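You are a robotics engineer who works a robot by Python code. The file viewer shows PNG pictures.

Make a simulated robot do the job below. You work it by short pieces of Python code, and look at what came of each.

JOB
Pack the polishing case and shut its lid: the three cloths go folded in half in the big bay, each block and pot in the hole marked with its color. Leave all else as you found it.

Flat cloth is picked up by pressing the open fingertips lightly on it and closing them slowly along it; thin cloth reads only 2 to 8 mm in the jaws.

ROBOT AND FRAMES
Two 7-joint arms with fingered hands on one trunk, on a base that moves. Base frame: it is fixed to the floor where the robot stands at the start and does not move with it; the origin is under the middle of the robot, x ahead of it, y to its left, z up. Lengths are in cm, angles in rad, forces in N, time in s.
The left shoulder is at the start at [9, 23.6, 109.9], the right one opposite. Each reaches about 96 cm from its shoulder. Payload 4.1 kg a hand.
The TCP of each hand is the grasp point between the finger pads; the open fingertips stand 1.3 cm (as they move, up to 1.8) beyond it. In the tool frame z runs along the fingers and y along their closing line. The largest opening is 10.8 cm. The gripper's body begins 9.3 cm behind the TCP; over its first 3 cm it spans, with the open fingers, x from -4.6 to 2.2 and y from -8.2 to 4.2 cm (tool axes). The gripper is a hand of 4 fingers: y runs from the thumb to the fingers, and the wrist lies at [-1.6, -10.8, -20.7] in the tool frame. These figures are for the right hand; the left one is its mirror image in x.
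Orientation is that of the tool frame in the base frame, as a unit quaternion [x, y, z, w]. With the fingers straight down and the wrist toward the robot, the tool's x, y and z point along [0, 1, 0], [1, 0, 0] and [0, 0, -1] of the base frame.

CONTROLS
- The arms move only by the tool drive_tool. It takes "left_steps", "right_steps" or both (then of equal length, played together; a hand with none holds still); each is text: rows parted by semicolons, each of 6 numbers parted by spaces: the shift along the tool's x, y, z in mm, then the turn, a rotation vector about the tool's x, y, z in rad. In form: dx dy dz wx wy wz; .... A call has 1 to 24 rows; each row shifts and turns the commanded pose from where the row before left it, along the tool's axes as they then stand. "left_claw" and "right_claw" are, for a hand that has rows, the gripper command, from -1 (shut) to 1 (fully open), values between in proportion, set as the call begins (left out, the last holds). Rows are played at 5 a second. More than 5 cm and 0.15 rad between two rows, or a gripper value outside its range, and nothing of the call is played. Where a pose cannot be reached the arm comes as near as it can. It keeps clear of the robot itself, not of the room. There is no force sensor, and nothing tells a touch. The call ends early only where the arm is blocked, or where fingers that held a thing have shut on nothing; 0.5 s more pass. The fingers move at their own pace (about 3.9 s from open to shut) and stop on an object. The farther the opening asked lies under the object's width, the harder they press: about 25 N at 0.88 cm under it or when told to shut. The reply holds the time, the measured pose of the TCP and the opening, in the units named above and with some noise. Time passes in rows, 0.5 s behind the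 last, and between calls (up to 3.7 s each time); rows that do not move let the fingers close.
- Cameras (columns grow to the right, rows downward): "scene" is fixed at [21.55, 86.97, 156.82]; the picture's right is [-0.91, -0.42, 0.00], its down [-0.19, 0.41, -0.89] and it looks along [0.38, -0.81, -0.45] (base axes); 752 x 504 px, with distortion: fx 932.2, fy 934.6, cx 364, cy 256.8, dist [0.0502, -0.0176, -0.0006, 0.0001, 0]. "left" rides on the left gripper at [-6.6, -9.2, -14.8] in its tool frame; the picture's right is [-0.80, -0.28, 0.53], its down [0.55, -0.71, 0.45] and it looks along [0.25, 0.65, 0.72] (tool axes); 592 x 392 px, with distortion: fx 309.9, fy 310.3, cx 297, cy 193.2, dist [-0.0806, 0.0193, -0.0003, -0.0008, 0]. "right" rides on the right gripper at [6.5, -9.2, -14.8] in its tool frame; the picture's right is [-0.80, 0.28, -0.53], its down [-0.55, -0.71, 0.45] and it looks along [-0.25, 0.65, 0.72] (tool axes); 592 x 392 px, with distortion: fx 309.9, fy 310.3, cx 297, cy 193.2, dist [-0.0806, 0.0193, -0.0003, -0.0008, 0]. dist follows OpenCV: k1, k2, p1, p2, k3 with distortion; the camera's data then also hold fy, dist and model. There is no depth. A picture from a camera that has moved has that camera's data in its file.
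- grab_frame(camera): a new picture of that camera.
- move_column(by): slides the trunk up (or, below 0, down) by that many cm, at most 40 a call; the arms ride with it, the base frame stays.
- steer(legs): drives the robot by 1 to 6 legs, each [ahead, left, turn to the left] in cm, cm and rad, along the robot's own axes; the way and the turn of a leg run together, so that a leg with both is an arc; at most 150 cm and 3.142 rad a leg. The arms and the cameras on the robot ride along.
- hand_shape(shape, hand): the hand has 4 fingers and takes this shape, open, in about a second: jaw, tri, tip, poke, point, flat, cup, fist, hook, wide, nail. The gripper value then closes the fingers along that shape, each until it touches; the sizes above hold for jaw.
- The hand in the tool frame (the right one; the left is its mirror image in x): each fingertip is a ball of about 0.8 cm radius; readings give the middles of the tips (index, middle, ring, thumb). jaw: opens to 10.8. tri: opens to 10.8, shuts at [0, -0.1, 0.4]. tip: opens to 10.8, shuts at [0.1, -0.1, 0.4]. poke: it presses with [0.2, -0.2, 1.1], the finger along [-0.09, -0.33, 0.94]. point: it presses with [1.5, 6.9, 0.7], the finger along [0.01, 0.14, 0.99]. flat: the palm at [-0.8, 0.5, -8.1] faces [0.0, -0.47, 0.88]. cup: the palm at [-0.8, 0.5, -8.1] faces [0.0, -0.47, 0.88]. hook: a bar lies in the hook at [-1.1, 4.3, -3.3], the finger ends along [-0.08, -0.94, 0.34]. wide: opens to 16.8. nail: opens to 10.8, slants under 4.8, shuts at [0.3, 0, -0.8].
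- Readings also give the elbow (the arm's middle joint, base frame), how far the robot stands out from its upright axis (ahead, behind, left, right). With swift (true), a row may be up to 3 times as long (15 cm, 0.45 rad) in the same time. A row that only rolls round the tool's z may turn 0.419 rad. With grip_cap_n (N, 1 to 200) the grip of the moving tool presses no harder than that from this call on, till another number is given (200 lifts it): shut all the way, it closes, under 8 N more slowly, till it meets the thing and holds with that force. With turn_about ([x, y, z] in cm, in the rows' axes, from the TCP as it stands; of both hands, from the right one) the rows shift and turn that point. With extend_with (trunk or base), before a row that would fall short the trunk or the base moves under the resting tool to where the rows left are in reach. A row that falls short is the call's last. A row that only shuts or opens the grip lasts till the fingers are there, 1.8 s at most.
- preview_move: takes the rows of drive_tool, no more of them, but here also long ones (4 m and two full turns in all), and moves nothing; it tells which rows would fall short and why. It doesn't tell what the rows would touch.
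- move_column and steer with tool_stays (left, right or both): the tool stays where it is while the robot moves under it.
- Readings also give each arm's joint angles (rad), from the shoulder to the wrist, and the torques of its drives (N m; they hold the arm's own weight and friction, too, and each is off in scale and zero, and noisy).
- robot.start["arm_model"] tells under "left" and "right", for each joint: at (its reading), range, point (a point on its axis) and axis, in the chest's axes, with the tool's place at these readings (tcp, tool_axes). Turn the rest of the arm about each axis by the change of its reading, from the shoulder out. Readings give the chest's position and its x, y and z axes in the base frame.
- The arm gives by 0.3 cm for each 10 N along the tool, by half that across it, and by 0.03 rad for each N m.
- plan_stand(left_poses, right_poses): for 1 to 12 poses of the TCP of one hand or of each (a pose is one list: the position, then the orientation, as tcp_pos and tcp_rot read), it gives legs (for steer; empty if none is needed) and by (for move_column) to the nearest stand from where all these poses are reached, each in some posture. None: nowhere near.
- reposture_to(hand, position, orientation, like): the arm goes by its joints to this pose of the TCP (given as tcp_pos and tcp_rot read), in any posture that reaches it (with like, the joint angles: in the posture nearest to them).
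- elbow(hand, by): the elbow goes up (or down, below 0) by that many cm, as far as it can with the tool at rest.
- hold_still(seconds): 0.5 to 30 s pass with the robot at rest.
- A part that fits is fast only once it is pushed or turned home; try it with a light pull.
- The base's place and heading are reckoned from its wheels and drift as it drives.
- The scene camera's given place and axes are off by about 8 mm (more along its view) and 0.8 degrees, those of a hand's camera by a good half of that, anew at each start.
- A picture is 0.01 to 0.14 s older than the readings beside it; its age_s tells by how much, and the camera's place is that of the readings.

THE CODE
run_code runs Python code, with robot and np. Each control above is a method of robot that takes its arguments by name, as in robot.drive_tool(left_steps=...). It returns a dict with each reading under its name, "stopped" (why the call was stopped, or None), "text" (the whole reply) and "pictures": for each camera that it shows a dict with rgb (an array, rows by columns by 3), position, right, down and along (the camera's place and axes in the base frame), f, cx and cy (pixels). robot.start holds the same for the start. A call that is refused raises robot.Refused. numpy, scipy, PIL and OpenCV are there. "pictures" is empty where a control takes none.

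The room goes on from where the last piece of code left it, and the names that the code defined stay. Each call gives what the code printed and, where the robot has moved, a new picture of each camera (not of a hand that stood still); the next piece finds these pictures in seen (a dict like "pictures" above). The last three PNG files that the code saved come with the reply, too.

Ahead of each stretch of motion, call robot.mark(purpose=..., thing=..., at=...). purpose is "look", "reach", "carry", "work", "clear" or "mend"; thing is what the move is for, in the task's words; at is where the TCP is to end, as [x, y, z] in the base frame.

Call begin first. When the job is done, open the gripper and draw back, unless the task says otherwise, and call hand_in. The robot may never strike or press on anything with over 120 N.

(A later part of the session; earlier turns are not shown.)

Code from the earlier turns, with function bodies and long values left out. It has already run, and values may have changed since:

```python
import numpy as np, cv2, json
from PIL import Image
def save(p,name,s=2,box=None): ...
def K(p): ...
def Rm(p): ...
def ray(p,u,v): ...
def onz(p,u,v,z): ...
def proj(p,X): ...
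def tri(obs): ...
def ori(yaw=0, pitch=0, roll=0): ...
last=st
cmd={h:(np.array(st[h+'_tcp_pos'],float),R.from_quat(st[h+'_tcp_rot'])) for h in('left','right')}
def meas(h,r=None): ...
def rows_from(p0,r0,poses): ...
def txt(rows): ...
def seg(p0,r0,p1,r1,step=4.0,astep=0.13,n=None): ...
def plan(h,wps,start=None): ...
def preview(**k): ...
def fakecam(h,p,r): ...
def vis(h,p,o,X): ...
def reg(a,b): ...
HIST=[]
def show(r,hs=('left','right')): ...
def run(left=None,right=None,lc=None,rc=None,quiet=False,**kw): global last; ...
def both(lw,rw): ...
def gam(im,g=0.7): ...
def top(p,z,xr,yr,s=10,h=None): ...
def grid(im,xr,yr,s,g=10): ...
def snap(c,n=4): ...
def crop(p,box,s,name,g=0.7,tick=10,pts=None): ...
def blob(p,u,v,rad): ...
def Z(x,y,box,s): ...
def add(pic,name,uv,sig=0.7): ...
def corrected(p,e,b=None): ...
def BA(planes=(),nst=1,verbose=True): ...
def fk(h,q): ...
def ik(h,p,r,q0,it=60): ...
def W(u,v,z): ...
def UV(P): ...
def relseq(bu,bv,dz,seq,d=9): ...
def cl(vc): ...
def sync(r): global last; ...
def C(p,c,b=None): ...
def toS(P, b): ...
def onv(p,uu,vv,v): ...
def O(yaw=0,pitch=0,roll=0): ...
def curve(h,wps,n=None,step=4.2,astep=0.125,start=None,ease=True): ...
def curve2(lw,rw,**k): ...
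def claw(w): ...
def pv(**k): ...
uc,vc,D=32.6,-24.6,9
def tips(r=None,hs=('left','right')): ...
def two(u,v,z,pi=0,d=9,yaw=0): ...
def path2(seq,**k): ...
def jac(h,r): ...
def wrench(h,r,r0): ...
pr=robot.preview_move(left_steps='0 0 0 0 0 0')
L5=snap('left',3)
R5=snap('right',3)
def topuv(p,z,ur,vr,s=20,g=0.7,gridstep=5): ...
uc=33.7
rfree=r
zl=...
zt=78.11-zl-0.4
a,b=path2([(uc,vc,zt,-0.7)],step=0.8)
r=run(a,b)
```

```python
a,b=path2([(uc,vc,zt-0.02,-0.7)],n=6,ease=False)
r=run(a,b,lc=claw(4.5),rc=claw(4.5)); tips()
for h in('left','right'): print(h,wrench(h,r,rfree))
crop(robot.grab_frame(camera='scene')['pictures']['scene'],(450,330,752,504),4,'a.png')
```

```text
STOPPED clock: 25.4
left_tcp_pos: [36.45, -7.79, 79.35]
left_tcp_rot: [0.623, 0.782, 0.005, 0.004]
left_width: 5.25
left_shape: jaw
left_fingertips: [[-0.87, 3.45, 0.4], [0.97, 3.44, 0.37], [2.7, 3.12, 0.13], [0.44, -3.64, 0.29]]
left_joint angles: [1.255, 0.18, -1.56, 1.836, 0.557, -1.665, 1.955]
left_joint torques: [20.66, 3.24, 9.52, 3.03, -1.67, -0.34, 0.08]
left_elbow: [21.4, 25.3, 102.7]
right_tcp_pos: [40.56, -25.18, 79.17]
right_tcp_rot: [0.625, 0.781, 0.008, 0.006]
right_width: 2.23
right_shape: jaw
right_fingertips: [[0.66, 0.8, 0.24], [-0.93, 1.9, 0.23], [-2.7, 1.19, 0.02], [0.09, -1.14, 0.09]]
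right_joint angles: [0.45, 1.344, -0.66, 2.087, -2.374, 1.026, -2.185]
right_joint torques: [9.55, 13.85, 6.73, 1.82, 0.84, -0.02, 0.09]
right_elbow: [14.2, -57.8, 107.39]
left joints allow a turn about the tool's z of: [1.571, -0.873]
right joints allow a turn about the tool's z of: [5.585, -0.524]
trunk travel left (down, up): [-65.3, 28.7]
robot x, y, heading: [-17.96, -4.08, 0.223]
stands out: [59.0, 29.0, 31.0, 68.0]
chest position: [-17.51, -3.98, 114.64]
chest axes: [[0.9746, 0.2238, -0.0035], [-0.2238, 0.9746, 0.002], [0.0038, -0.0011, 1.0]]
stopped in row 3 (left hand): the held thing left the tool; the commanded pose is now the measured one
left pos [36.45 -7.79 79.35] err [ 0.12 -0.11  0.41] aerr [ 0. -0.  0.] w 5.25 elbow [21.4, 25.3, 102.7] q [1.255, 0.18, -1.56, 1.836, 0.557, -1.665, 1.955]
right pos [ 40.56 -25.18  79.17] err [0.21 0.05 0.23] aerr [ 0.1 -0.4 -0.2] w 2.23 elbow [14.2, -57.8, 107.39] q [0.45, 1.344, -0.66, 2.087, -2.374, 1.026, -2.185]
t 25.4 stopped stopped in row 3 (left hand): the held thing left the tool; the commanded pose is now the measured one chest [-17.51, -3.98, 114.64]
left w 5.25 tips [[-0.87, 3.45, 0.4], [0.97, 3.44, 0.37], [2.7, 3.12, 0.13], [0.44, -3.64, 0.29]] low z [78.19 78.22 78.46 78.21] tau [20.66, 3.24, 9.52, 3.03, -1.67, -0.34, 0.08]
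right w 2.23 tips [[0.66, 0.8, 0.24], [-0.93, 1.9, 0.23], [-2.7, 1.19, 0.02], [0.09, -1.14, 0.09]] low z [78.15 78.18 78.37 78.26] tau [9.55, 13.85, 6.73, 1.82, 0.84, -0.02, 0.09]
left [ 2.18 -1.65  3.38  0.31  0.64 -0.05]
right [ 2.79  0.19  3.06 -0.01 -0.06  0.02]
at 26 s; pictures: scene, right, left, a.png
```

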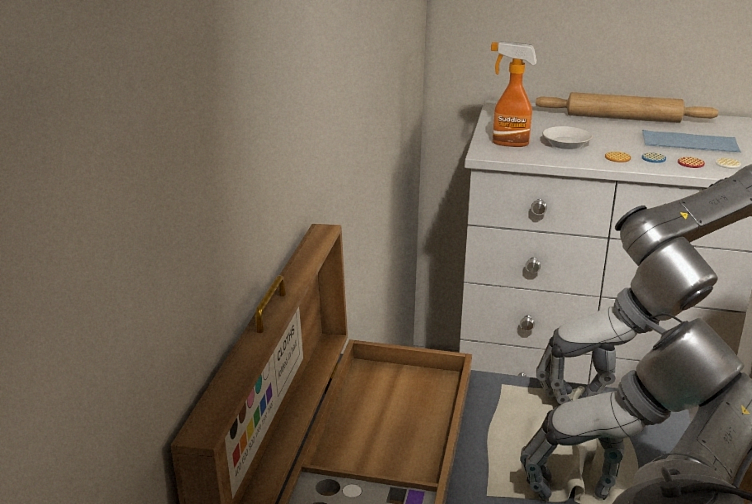

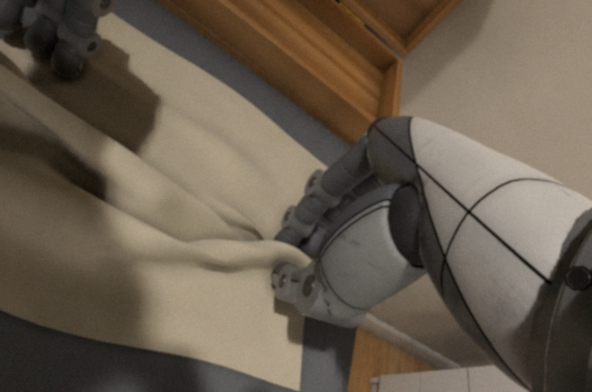

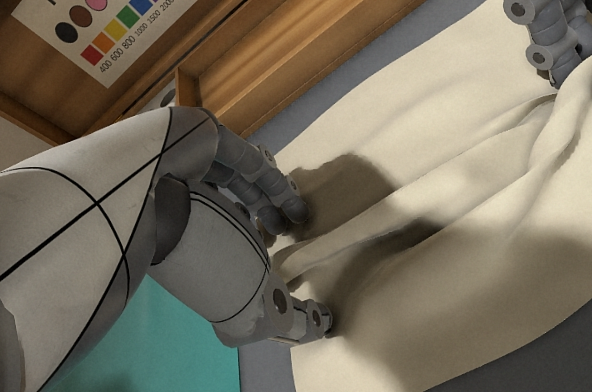

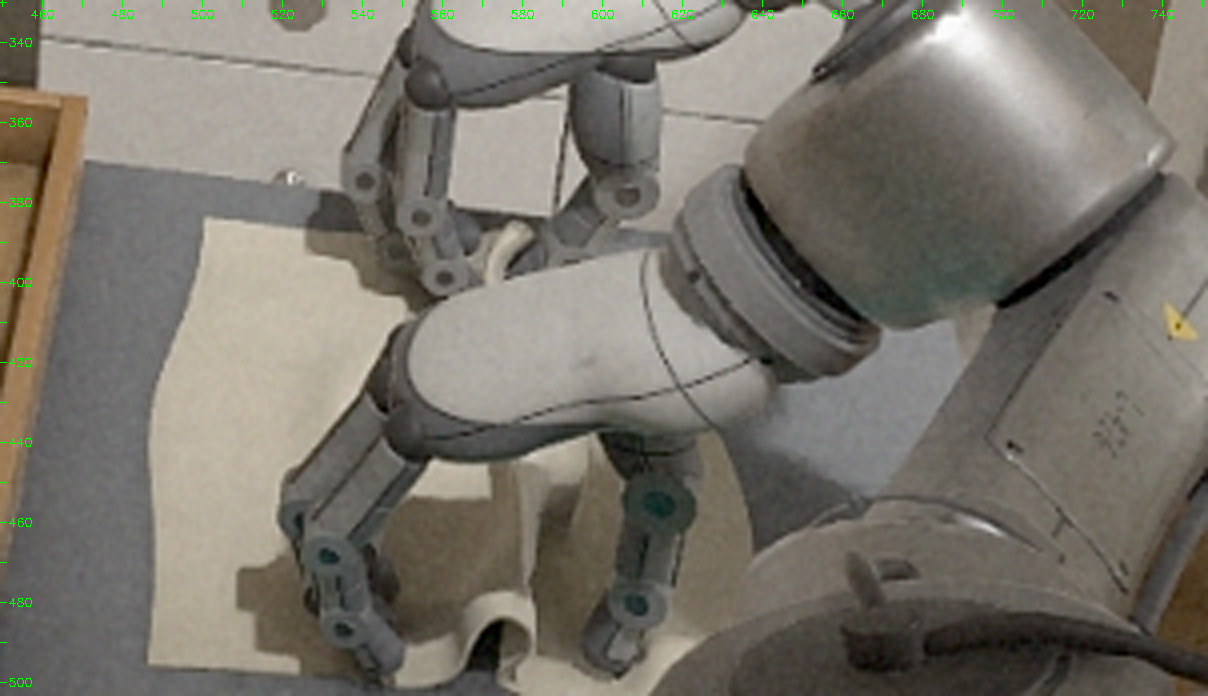

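```python
def run2(left=None,right=None,**k):
    r=run(left,right,quiet=True,**k) 
    return r
_run=run
def run(left=None,right=None,lc=None,rc=None,quiet=False,**kw):
    global last
    d={h:list(v) for h,v in(('left',left),('right',right)) if v}
    n=max(len(v) for v in d.values())
    for h in d: d[h]+= [d[h][-1]]*(n-len(d[h]))
    for i in range(0,n,24):
        a=dict(kw)
        for h in d: a[h+'_steps']=txt(rows_from(*cmd[h],d[h][i:i+24]))
        if i==0:
            if lc is not None: a['left_claw']=float(lc)
            if rc is not None: a['right_claw']=float(rc)
        r=robot.drive_tool(**a); last=r; HIST.append(r)
        for h in d: cmd[h]=d[h][i:i+24][-1]
        if r['stopped']:
            print('STOPPED',r['stopped'])
            for h in d: cmd[h]=meas(h,r)
            break
    if not quiet: show(r,list(d))
    return r
sync(last)
a,b=path2([(uc,vc,78.9,-0.7)],n=2,ease=False)
a+= [a[-1]]*8; b+=[b[-1]]*8
r=run(a,b,lc=-1,rc=-1); tips()
for h in('left','right'): print(h,wrench(h,r,rfree))
crop(robot.grab_frame(camera='scene')['pictures']['scene'],(450,330,752,504),4,'a.png')
L5=snap('left',2); R5=snap('right',2)
Image.fromarray(np.hstack([topuv(C(L5,'left'),78,(15,52),(-42,-8)),topuv(C(R5,'right'),78,(15,52),(-42,-8))])).save('b.png')
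```

```text
left pos [36.27 -7.77 79.34] err [-0.06 -0.09  0.44] aerr [-0.3  0.2 -0.1] w 4.49 elbow [21.3, 25.4, 102.6] q [1.25, 0.182, -1.559, 1.834, 0.557, -1.66, 1.951]
right pos [ 40.33 -25.19  79.4 ] err [-0.02  0.04  0.5 ] aerr [ 0.3 -0.4 -0.2] w 0.0 elbow [14.2, -57.8, 107.5] q [0.45, 1.346, -0.66, 2.087, -2.365, 1.025, -2.187]
t 28.7 stopped None chest [-17.75, -3.97, 114.66]
left w 4.49 tips [[-0.84, 2.97, 0.36], [1.0, 2.98, 0.42], [2.7, 3.12, 0.13], [0.14, -3.04, 0.25]] low z [78.21 78.14 78.43 78.26] tau [16.75, 4.9, 5.68, 0.77, 0.15, -0.56, -0.02]
right w 0.0 tips [[1.03, 0.39, 0.5], [-0.99, 0.64, 0.42], [-2.65, -0.05, 0.1], [0.05, -0.81, 0.26]] low z [78.11 78.19 78.49 78.32] tau [6.35, 11.84, 2.41, 0.2, 0.7, 0.61, -0.05]
left [-0.39 -2.53 13.8   0.12  0.31 -0.2 ]
right [-0.45 -0.89 14.6   0.18 -0.36  0.04]
at 29 s; pictures: scene, right, left, a.png, b.png
```

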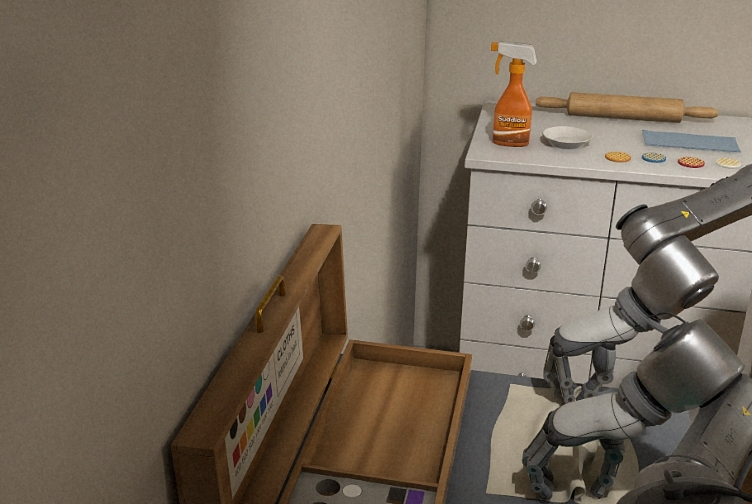

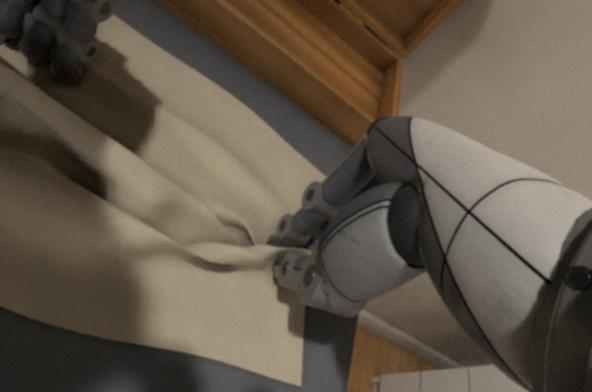

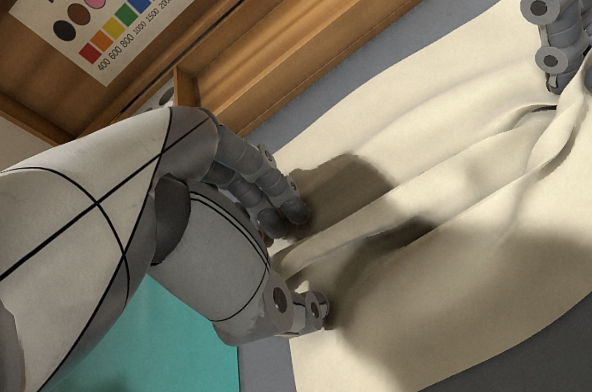

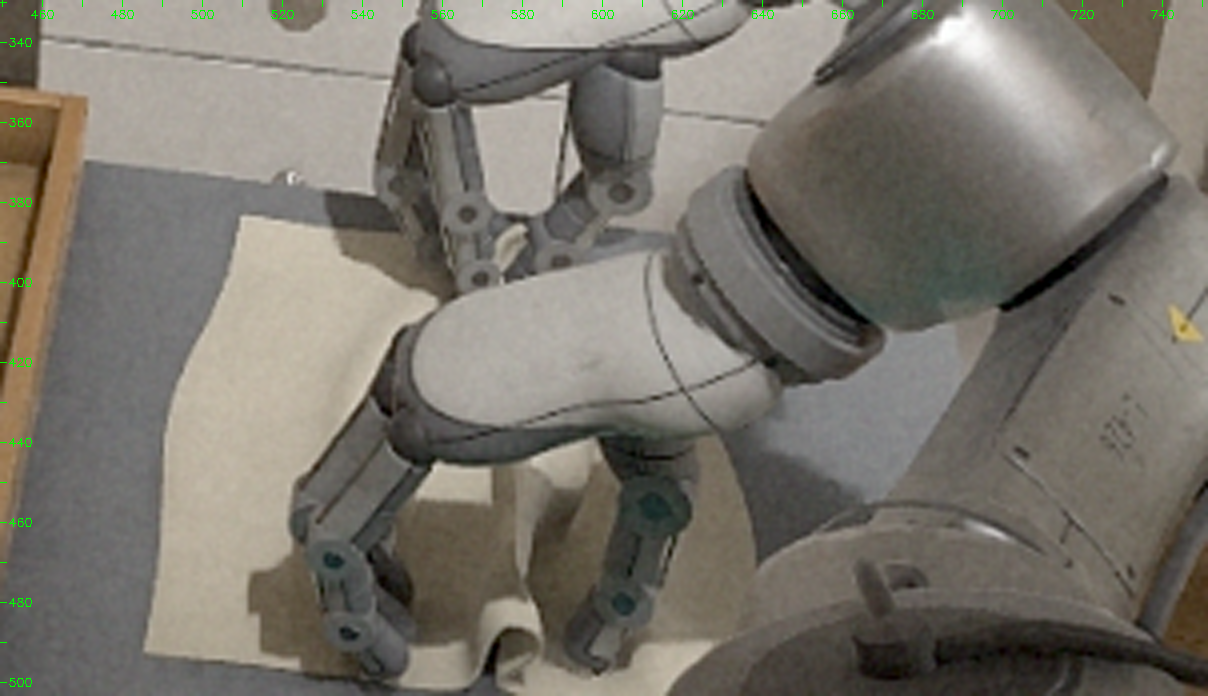

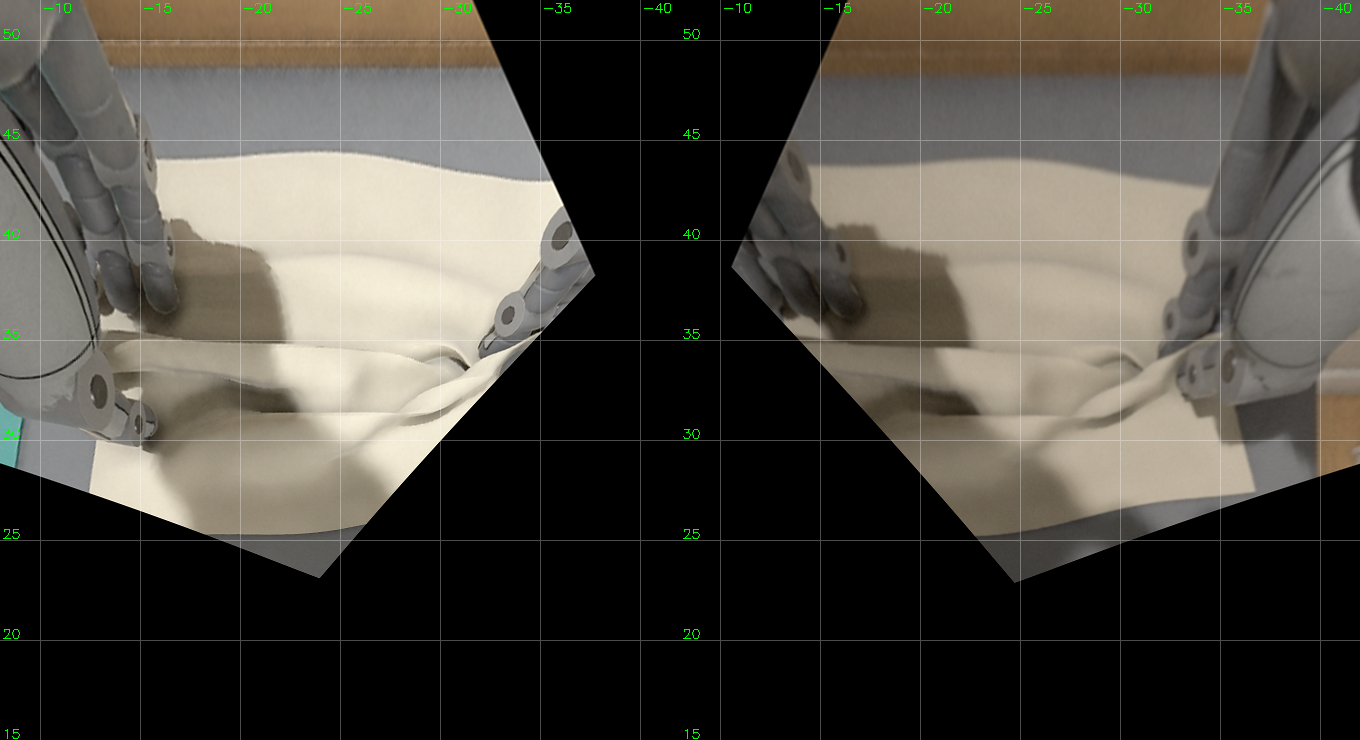

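```python
a,b=path2([(uc,vc,79.1,-0.7)],n=1,ease=False)
a+= [a[-1]]*7; b+=[b[-1]]*7
r=run(a,b,lc=-1,rc=-1); tips()
for h in('left','right'): print(h,wrench(h,r,rfree))
def clothviews(ur=(15,52),vr=(-42,-8),z=78,sc=True):
    global Lc,Rc,Sc_
    Lc=snap('left',2); Rc=snap('right',2)
    if sc:
        Sc_=snap('scene',2); crop(Sc_,(290,280,752,504),3,'a.png')
    Image.fromarray(np.hstack([topuv(C(Lc,'left'),z,ur,vr),topuv(C(Rc,'right'),z,ur,vr)])).save('b.png')
clothviews()
```

```text
left pos [36.3  -7.74 79.37] err [-0.03 -0.06  0.27] aerr [-0.2 -0.1  0.1] w 4.49 elbow [21.3, 25.4, 102.5] q [1.25, 0.182, -1.559, 1.838, 0.553, -1.665, 1.957]
right pos [ 40.29 -25.22  79.44] err [-0.06  0.01  0.34] aerr [ 0.2 -0.2 -0.2] w 0.0 elbow [14.2, -57.9, 107.6] q [0.452, 1.347, -0.66, 2.091, -2.363, 1.028, -2.187]
t 30.9 stopped None chest [-17.68, -3.99, 114.66]
left w 4.49 tips [[-0.84, 2.97, 0.36], [0.95, 3.07, 0.5], [2.7, 3.12, 0.13], [0.34, -3.0, 0.28]] low z [78.25 78.11 78.47 78.25] tau [18.03, 3.73, 6.89, 2.03, -0.02, -0.63, -0.14]
right w 0.0 tips [[1.08, 0.56, 0.52], [-0.99, 0.64, 0.42], [-2.65, -0.05, 0.1], [0.1, -0.65, 0.2]] low z [78.13 78.23 78.53 78.43] tau [7.68, 12.58, 4.17, -0.24, 0.6, 0.15, 0.04]
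left [ 2.07 -2.6   9.21 -0.11  0.2  -0.21]
right [-2.17  0.34 11.8  -0.2  -0.5  -0.14]
at 31 s; pictures: scene, a.png, b.png
```

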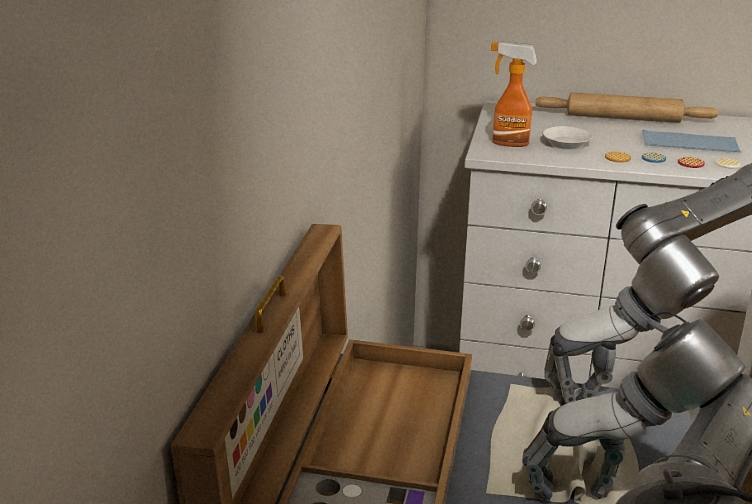

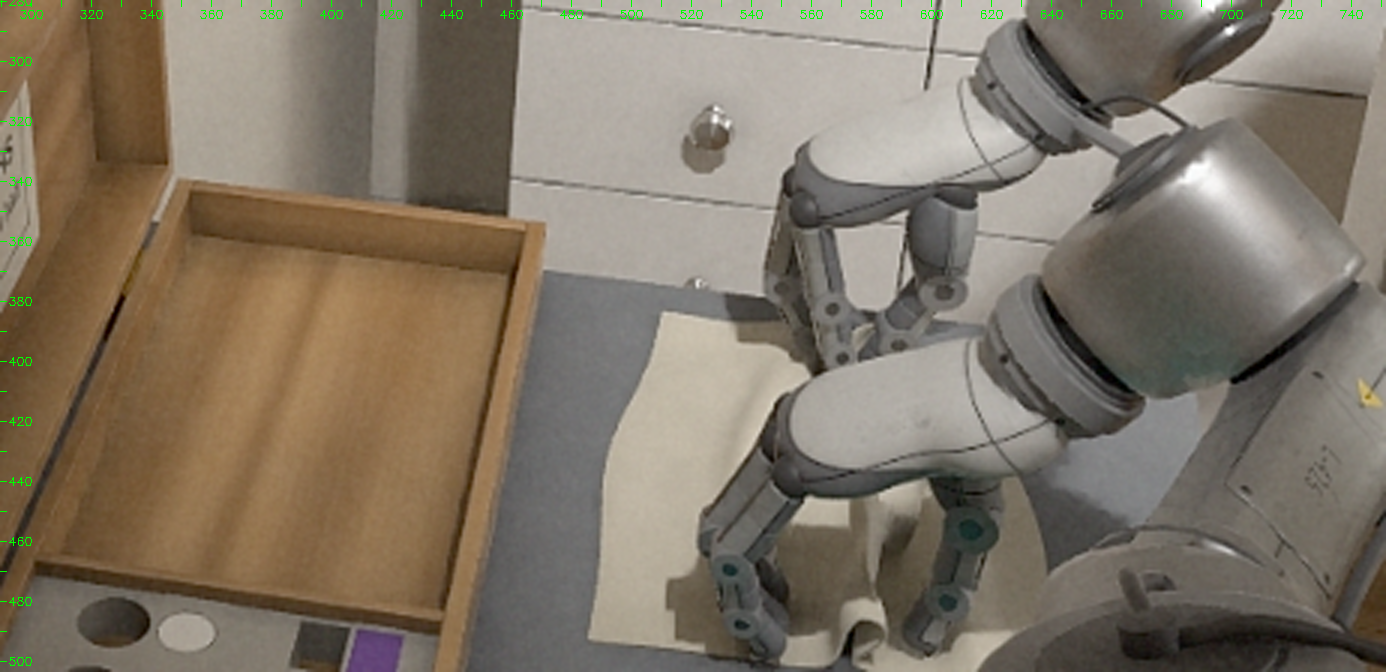

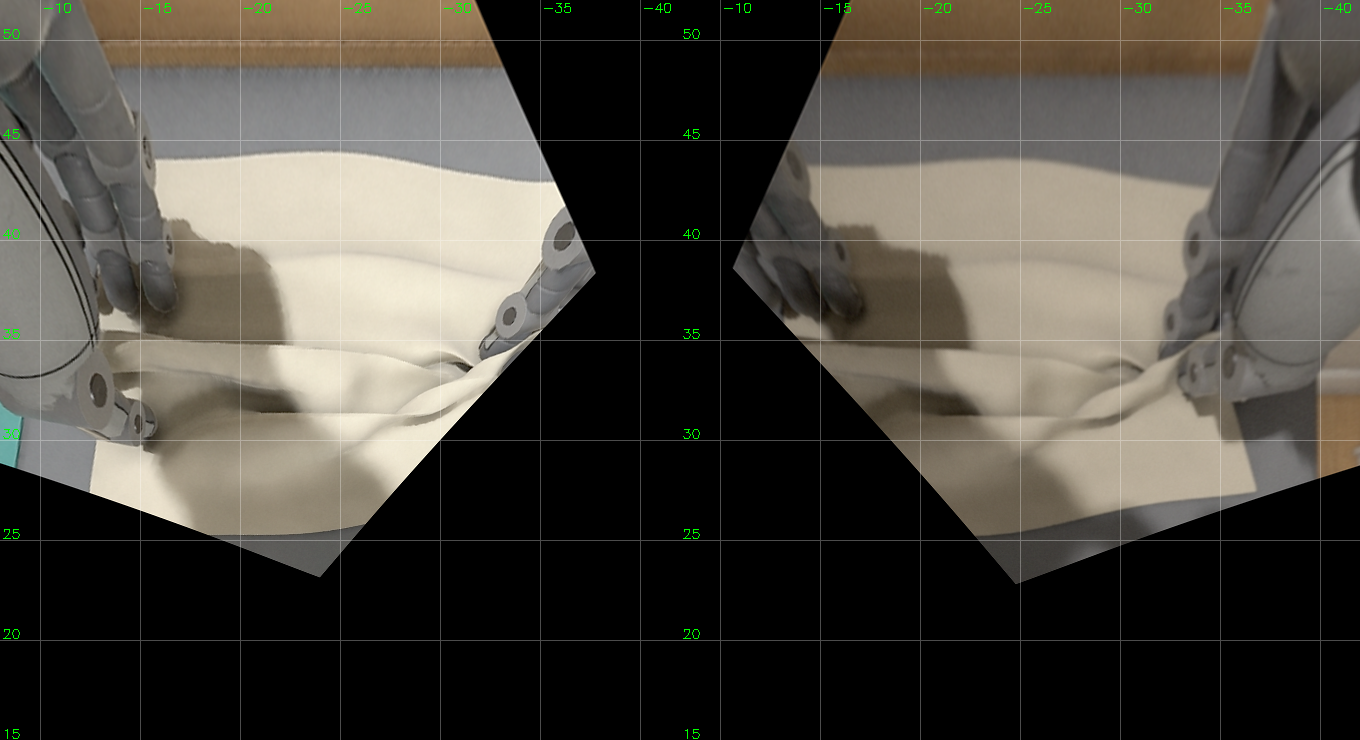

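```python
a,b=path2([(uc,vc,79.05,-0.7)],n=1,ease=False)
a+= [a[-1]]*16; b+=[b[-1]]*16
r=run(a,b,lc=claw(10.3),rc=claw(10.3)); tips()
for h in('left','right'): print(h,wrench(h,r,rfree))
clothviews()
```

```text
left pos [36.41 -7.66 79.32] err [0.08 0.02 0.27] aerr [ 0.1 -0.4  0.2] w 9.84 elbow [21.3, 25.3, 102.6] q [1.251, 0.182, -1.564, 1.836, 0.548, -1.667, 1.957]
right pos [ 40.28 -25.25  79.3 ] err [-0.07 -0.02  0.25] aerr [-0.1  0.2 -0.2] w 10.4 elbow [14.3, -57.8, 107.5] q [0.454, 1.346, -0.661, 2.087, -2.36, 1.031, -2.19]
t 35.8 stopped None chest [-17.62, -3.96, 114.66]
left w 9.84 tips [[-0.89, 5.45, 0.32], [0.88, 5.97, 0.44], [2.68, 5.06, 0.16], [0.64, -5.45, 0.24]] low z [78.31 78.2  78.46 78.17] tau [18.35, 1.99, 7.08, 3.26, 0.05, -0.02, 0.05]
right w 10.4 tips [[0.86, 5.61, 0.51], [-0.9, 5.67, 0.35], [-2.78, 5.38, 0.14], [-0.7, -5.31, 0.38]] low z [78.04 78.2  78.41 78.08] tau [8.82, 12.84, 5.43, 0.51, 0.4, 0.02, 0.02]
left [ 4.44 -1.12  8.55  0.06  0.22 -0.26]
right [-1.18 -0.29  8.7   0.08 -0.23 -0.01]
at 36 s; pictures: scene, right, left, a.png, b.png
```

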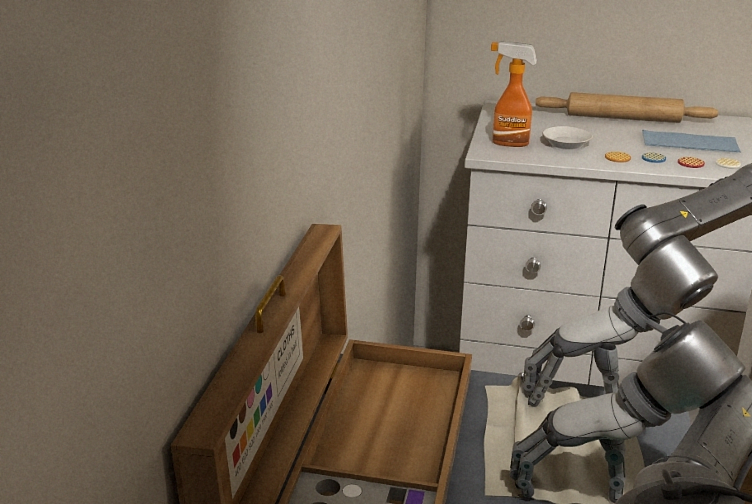

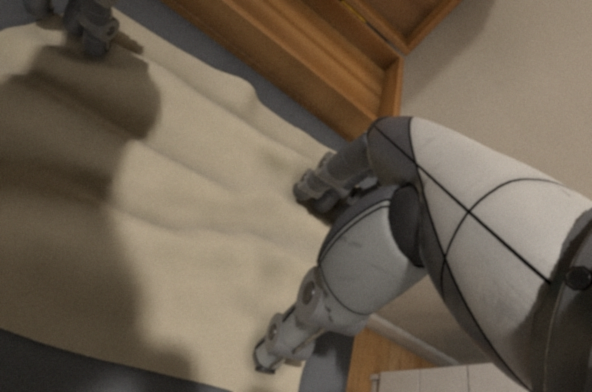

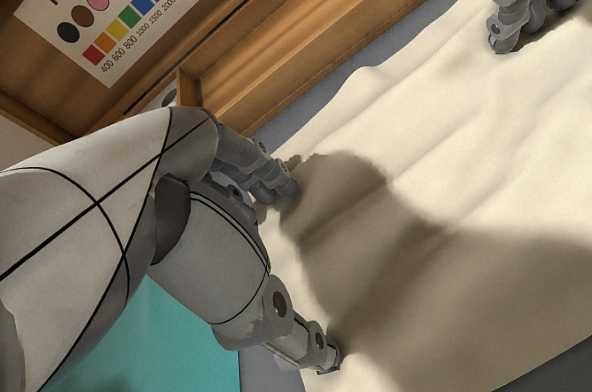

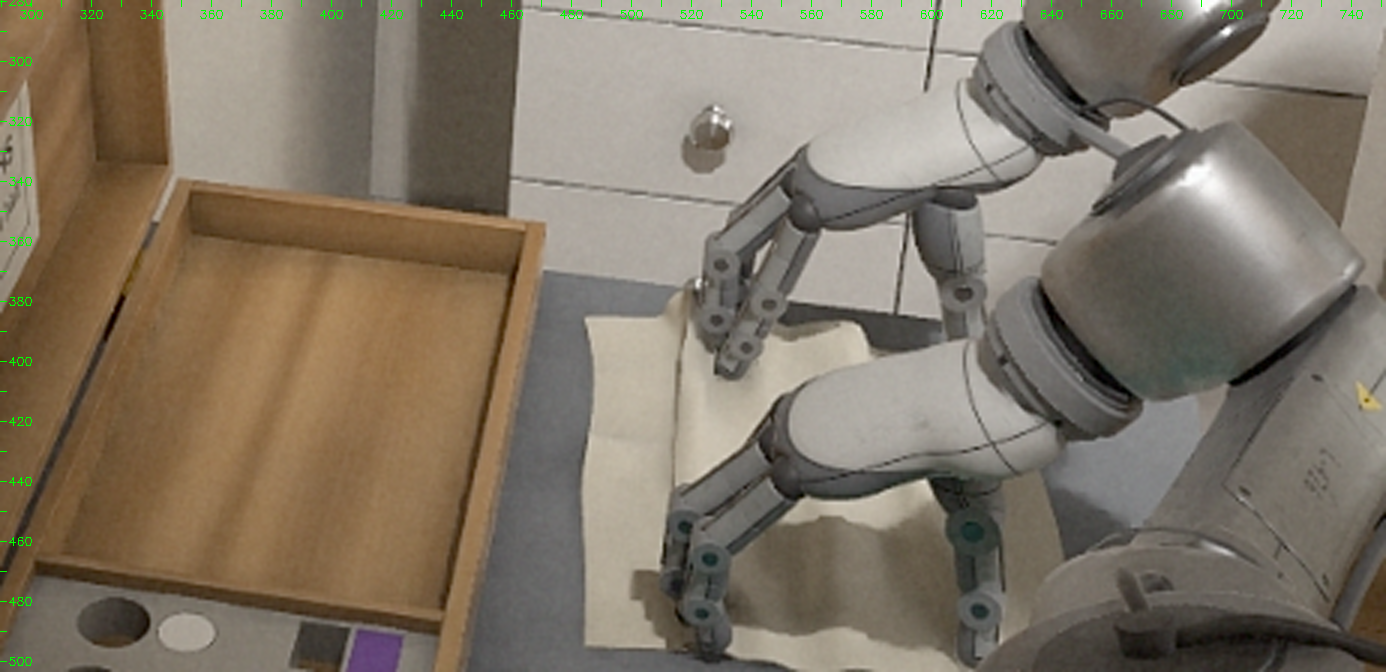

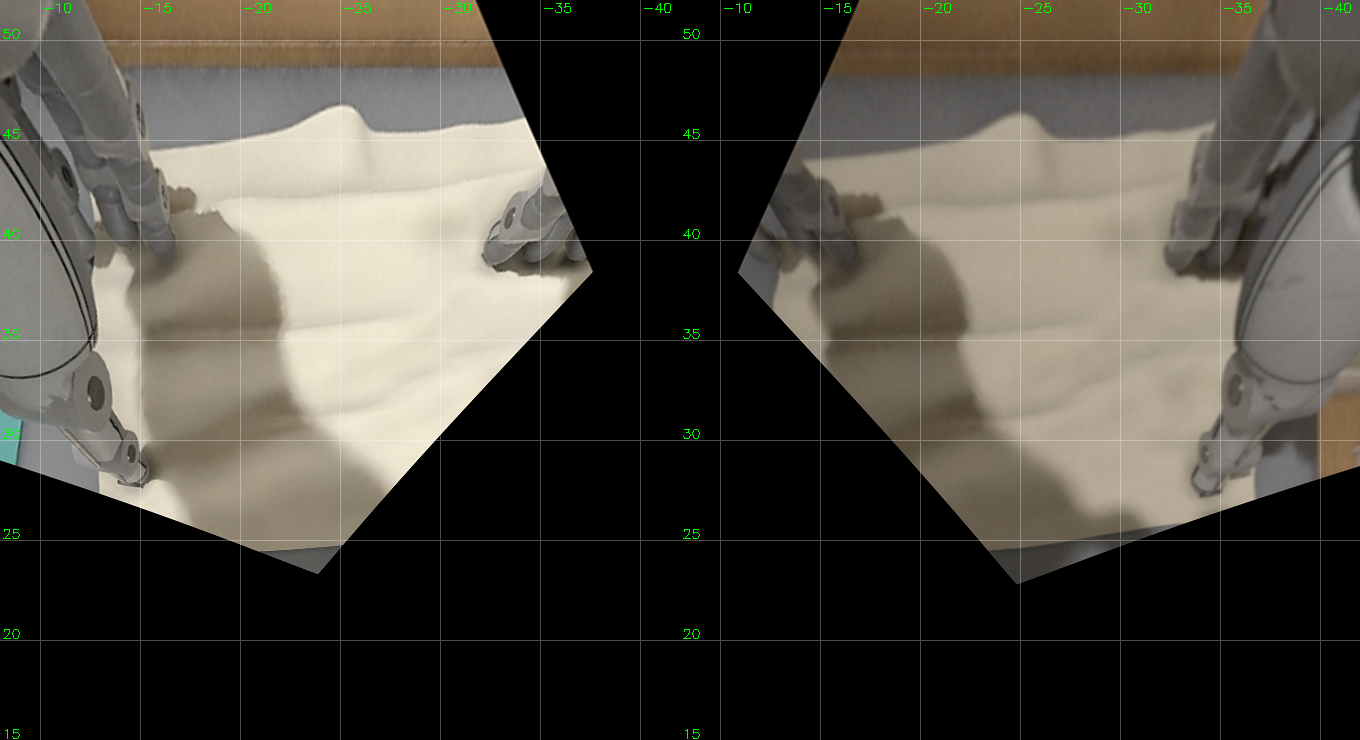

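```python
robot.mark(purpose='mend',thing='cream cloth',at=W(30,vc,84).round(1).tolist())
a,b=path2([(uc,vc,81.5,-2),(30,vc,85,-10)],step=2)
r=run(a,b); tips()
clothviews()
```

```text
left pos [32.71 -8.47 84.97] err [-0.02  0.04 -0.03] aerr [ 0.  0. -0.] w 10.23 elbow [22.9, 23.7, 107.4] q [1.389, 0.168, -1.635, 2.032, 0.545, -1.847, 2.154]
right pos [ 36.62 -26.05  84.91] err [-0.12  0.   -0.09] aerr [-0.2  0.2  0.1] w 10.4 elbow [10.6, -60.4, 112.8] q [0.339, 1.517, -0.538, 2.346, -2.498, 1.009, -1.969]
t 37.3 stopped None chest [-17.54, -4.02, 114.72]
left w 10.23 tips [[-0.94, 5.84, 0.46], [0.92, 5.9, 0.49], [2.69, 5.92, 0.1], [0.69, -5.92, 0.17]] low z [84.73 84.71 85.1  82.98] tau [20.05, 3.29, 10.8, 2.49, -1.88, -0.34, 0.13]
right w 10.4 tips [[0.84, 5.74, 0.51], [-0.86, 5.83, 0.61], [-2.83, 5.98, 0.09], [-0.66, -5.81, 0.25]] low z [84.58 84.5  85.04 82.88] tau [10.45, 13.92, 7.52, 0.28, 0.18, -0.51, 0.09]
at 37 s; pictures: scene, right, left, a.png, b.png
```

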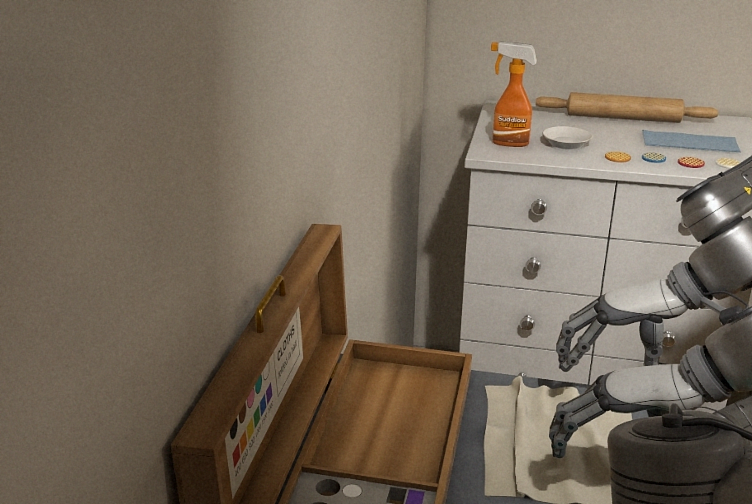

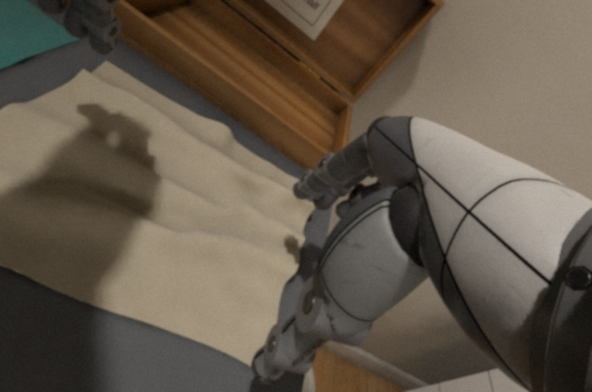

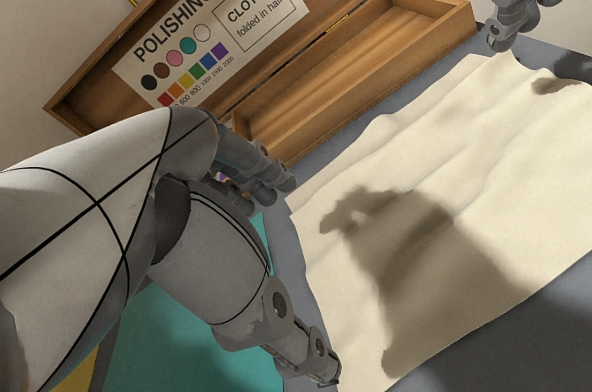

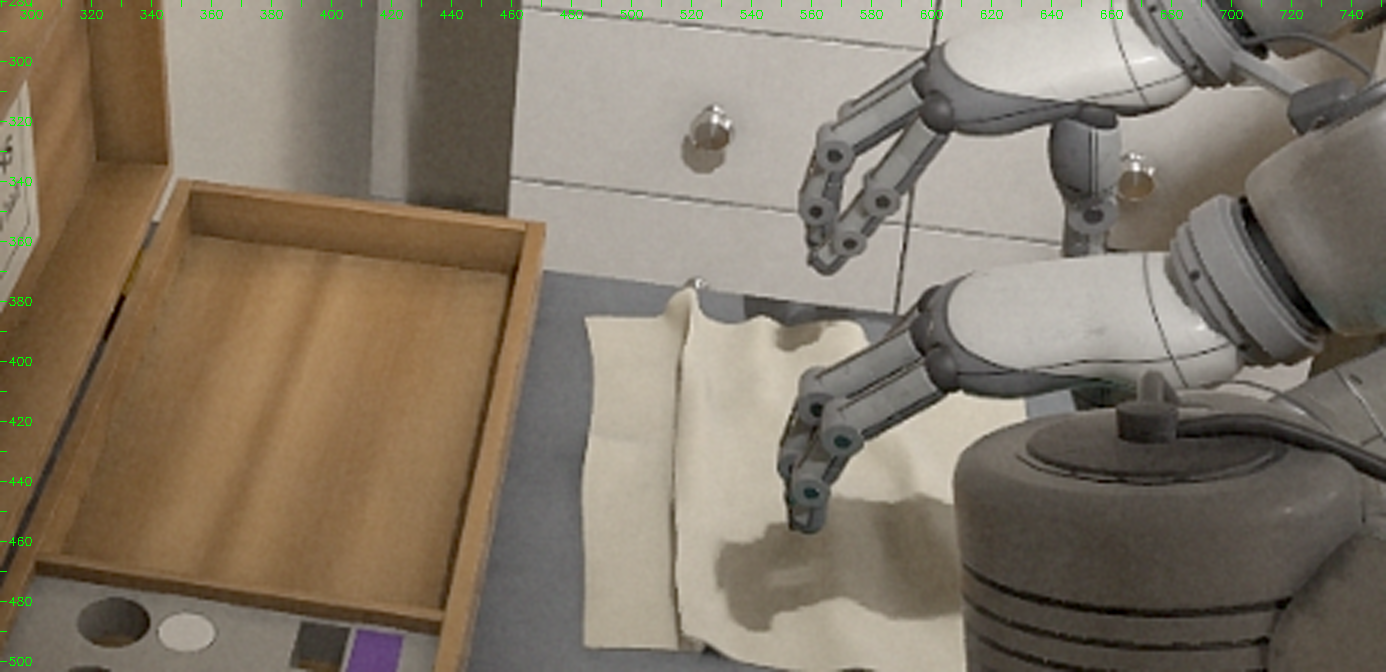

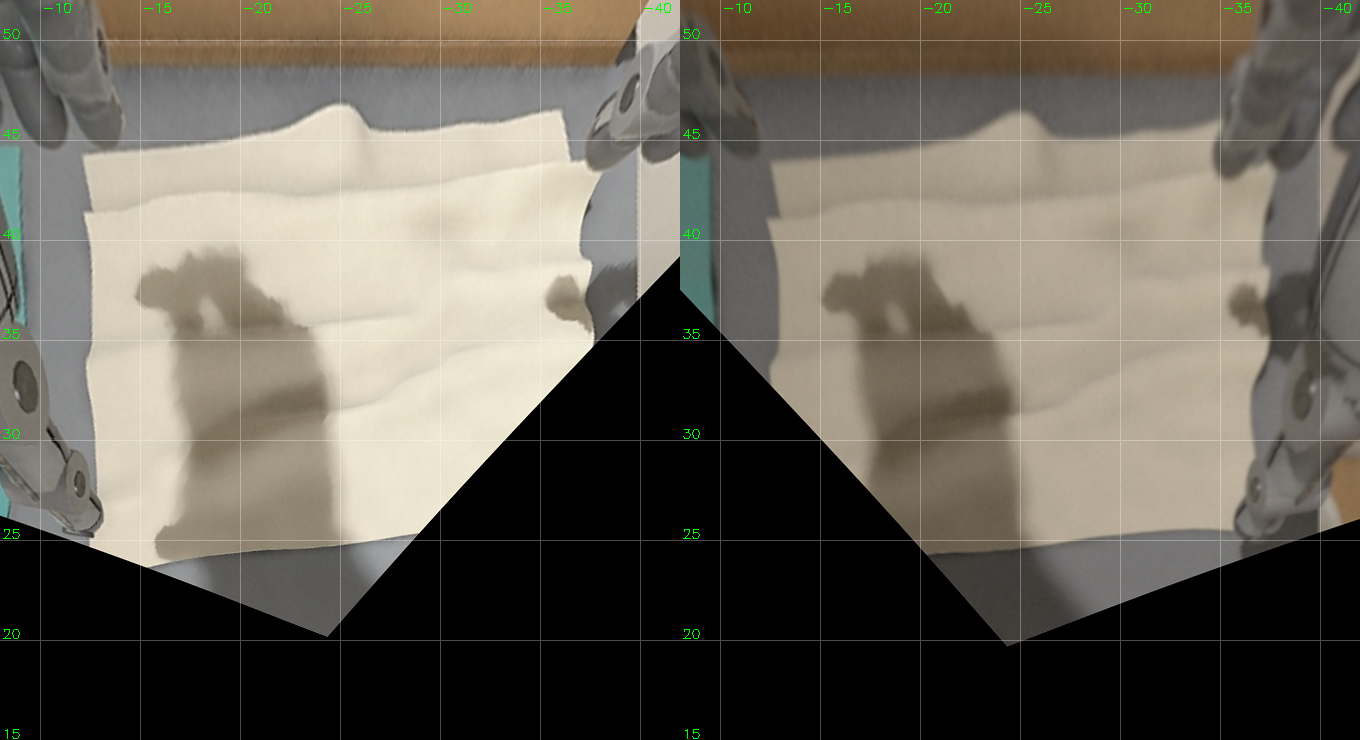

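```python
def tip_pose(h,i,u,v,zlow,o):
    T=np.array(last[h+'_fingertips'][i]); return (W(u,v,zlow+0.8)-o.apply(T),o)
o=O(0,-8)
la=[tip_pose('left',3,25.2,-15.2,79.0,o),tip_pose('left',3,25.2,-15.2,77.88,o)]
ra=[tip_pose('right',3,27.1,-34.0,79.0,o),tip_pose('right',3,27.1,-34.0,77.88,o)]
a,b=curve2(la[:1],ra[:1],step=2); a+=[la[1]]*2; b+=[ra[1]]*2
a+=seg(*la[1],*tip_pose('left',3,20.4,-15.2,77.88,o),n=8); b+=seg(*ra[1],*tip_pose('right',3,21.1,-34.2,77.88,o),n=8)
print(pv(left=a,right=b))
robot.mark(purpose='mend',thing='cream cloth',at=W(26,vc,79.5).round(1).tolist())
r=run(a,b); tips(); clothviews()
```

```text
every row is in reach
left pos [29.22 -9.58 79.86] err [0.1  0.05 0.19] aerr [-0.   0.4 -0. ] w 10.25 elbow [21.9, 22.3, 103.6] q [1.309, 0.108, -1.712, 2.011, 0.501, -1.85, 2.21]
right pos [ 33.57 -26.71  79.74] err [-0.06 -0.    0.  ] aerr [-0.1  0.6  0.1] w 10.69 elbow [9.4, -60.7, 110.3] q [0.236, 1.473, -0.581, 2.358, -2.621, 0.993, -1.93]
t 40.5 stopped None chest [-17.58, -3.95, 114.66]
left w 10.25 tips [[-0.94, 5.84, 0.46], [0.92, 5.9, 0.49], [2.69, 5.92, 0.1], [0.79, -5.96, 0.22]] low z [79.38 79.35 79.75 78.05] tau [16.17, 0.27, 7.5, 4.46, -0.54, 0.21, 0.09]
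right w 10.69 tips [[0.84, 5.74, 0.51], [-0.86, 5.83, 0.61], [-2.83, 5.98, 0.09], [-0.71, -6.08, 0.17]] low z [79.18 79.09 79.62 77.98] tau [6.22, 13.93, 5.27, 1.01, 0.38, -0.2, 0.02]
at 40 s; pictures: scene, right, left, a.png, b.png
```

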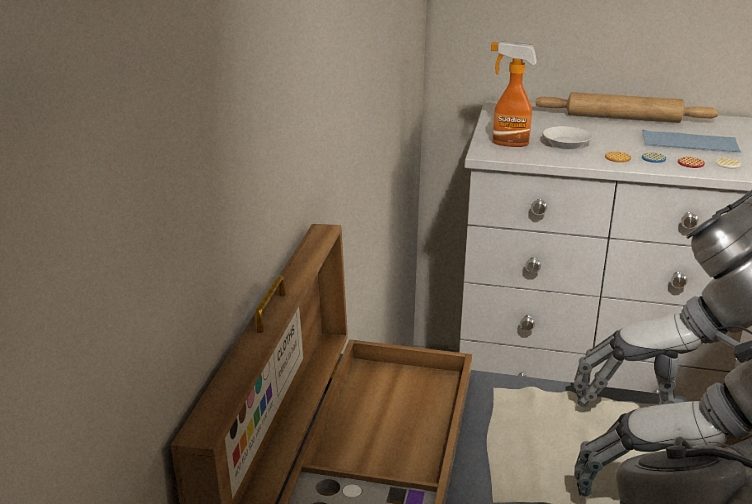

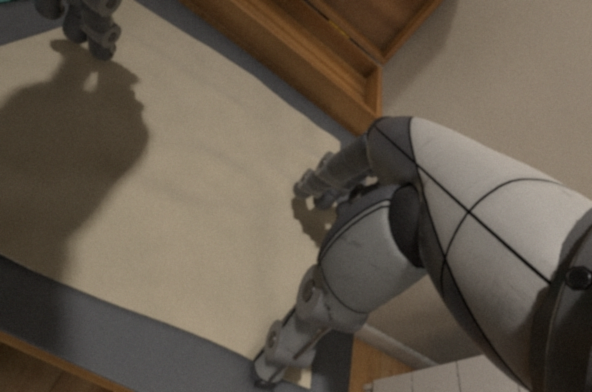

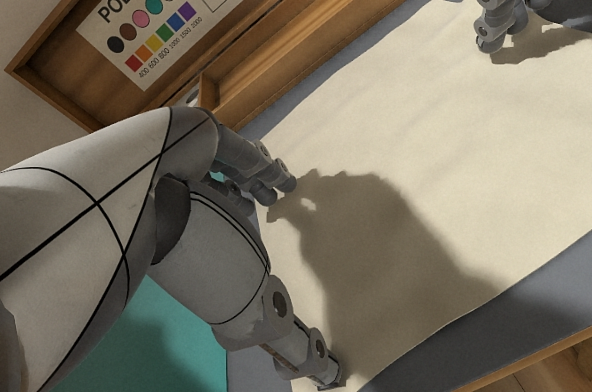

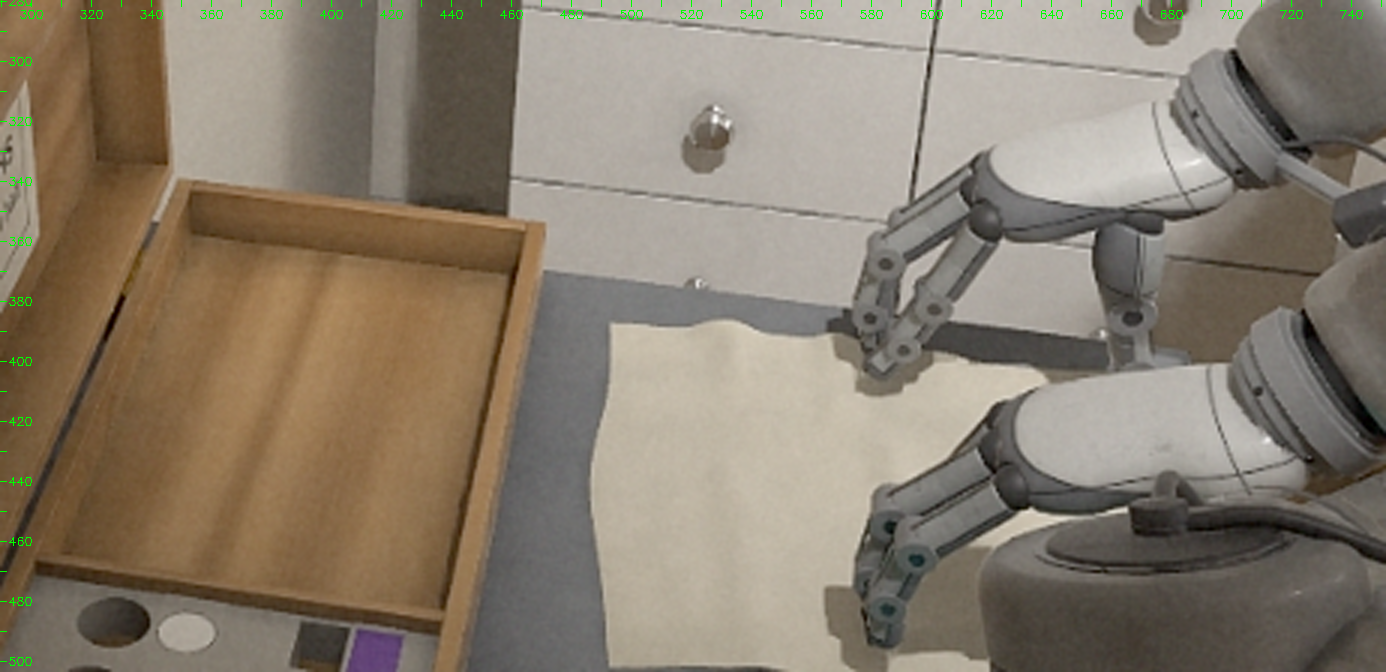

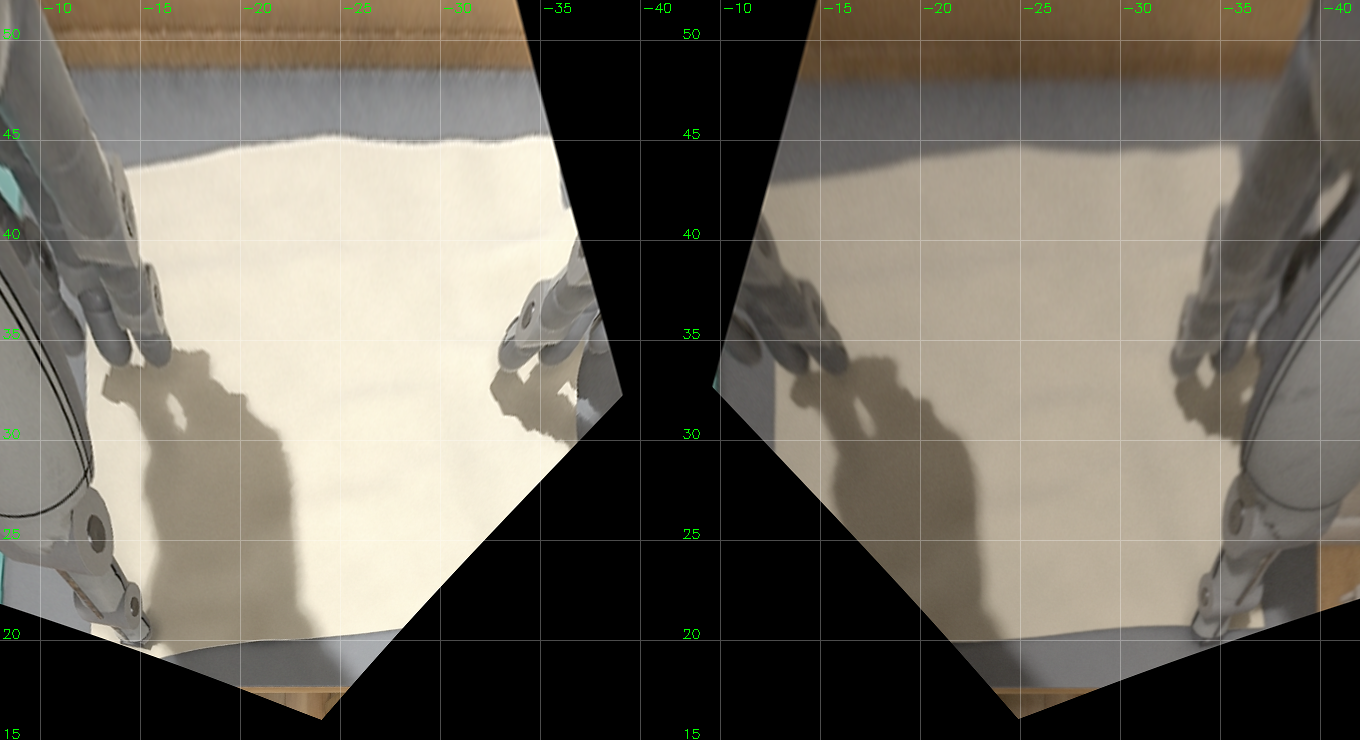

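```python
def pp(ul,vl,ur,vr,z,pi,yaw=0): return (W(ul,vl,z),O(yaw,pi)),(W(ur,vr,z),O(yaw,pi))
def P2(seq,**k): return curve2([s[0] for s in seq],[s[1] for s in seq],**k)
G=(31.3,-15.6,33.0,-33.5)
robot.mark(purpose='reach',thing='cream cloth',at=W(32.2,vc,79.2).round(1).tolist())
a,b=P2([pp(26.5,-15.8,27.2,-33.5,81.8,-7),pp(*G,81.2,-0.4,2.5)],step=1.3,n=8)
a2,b2=path2([(0,0,0)]) if False else (seg(*a[-1],*pp(*G,79.1,-0.4,2.5)[0],n=3),seg(*b[-1],*pp(*G,79.1,-0.4,2.5)[1],n=3))
r=run(a+a2,b+b2,lc=claw(6.5),rc=claw(6.5)); tips()
for h in('left','right'): print(h,wrench(h,r,rfree))
```

```text
left pos [34.   -8.26 79.32] err [ 0.01 -0.04  0.22] aerr [-0.  -0.3 -0. ] w 6.58 elbow [22.6, 24.2, 106.1] q [1.356, 0.173, -1.658, 1.897, 0.649, -1.663, 2.142]
right pos [ 39.52 -25.3   79.3 ] err [-0.13 -0.01  0.2 ] aerr [-0.1  0.1  0.1] w 6.53 elbow [13.9, -58.2, 108.2] q [0.449, 1.37, -0.674, 2.096, -2.337, 0.991, -2.231]
t 43.2 stopped None chest [-17.64, -3.98, 114.68]
left w 6.58 tips [[-0.81, 4.01, 0.45], [0.89, 3.99, 0.36], [2.67, 4.2, 0.07], [0.43, -4.11, 0.27]] low z [78.12 78.2  78.49 78.2 ] tau [18.33, 3.14, 7.93, 1.97, -0.45, 0.15, 0.03]
right w 6.53 tips [[0.75, 3.85, 0.43], [-1.08, 4.0, 0.36], [-2.79, 4.05, 0.09], [-0.37, -4.01, 0.28]] low z [78.09 78.16 78.43 78.2 ] tau [8.94, 11.59, 5.05, 0.7, 0.81, -0.25, 0.05]
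left [-0.27 -0.13  9.72  0.08  0.01 -0.14]
right [-2.73 -2.07  9.94 -0.01 -0.67 -0.14]
at 43 s; pictures: scene, right, left
```

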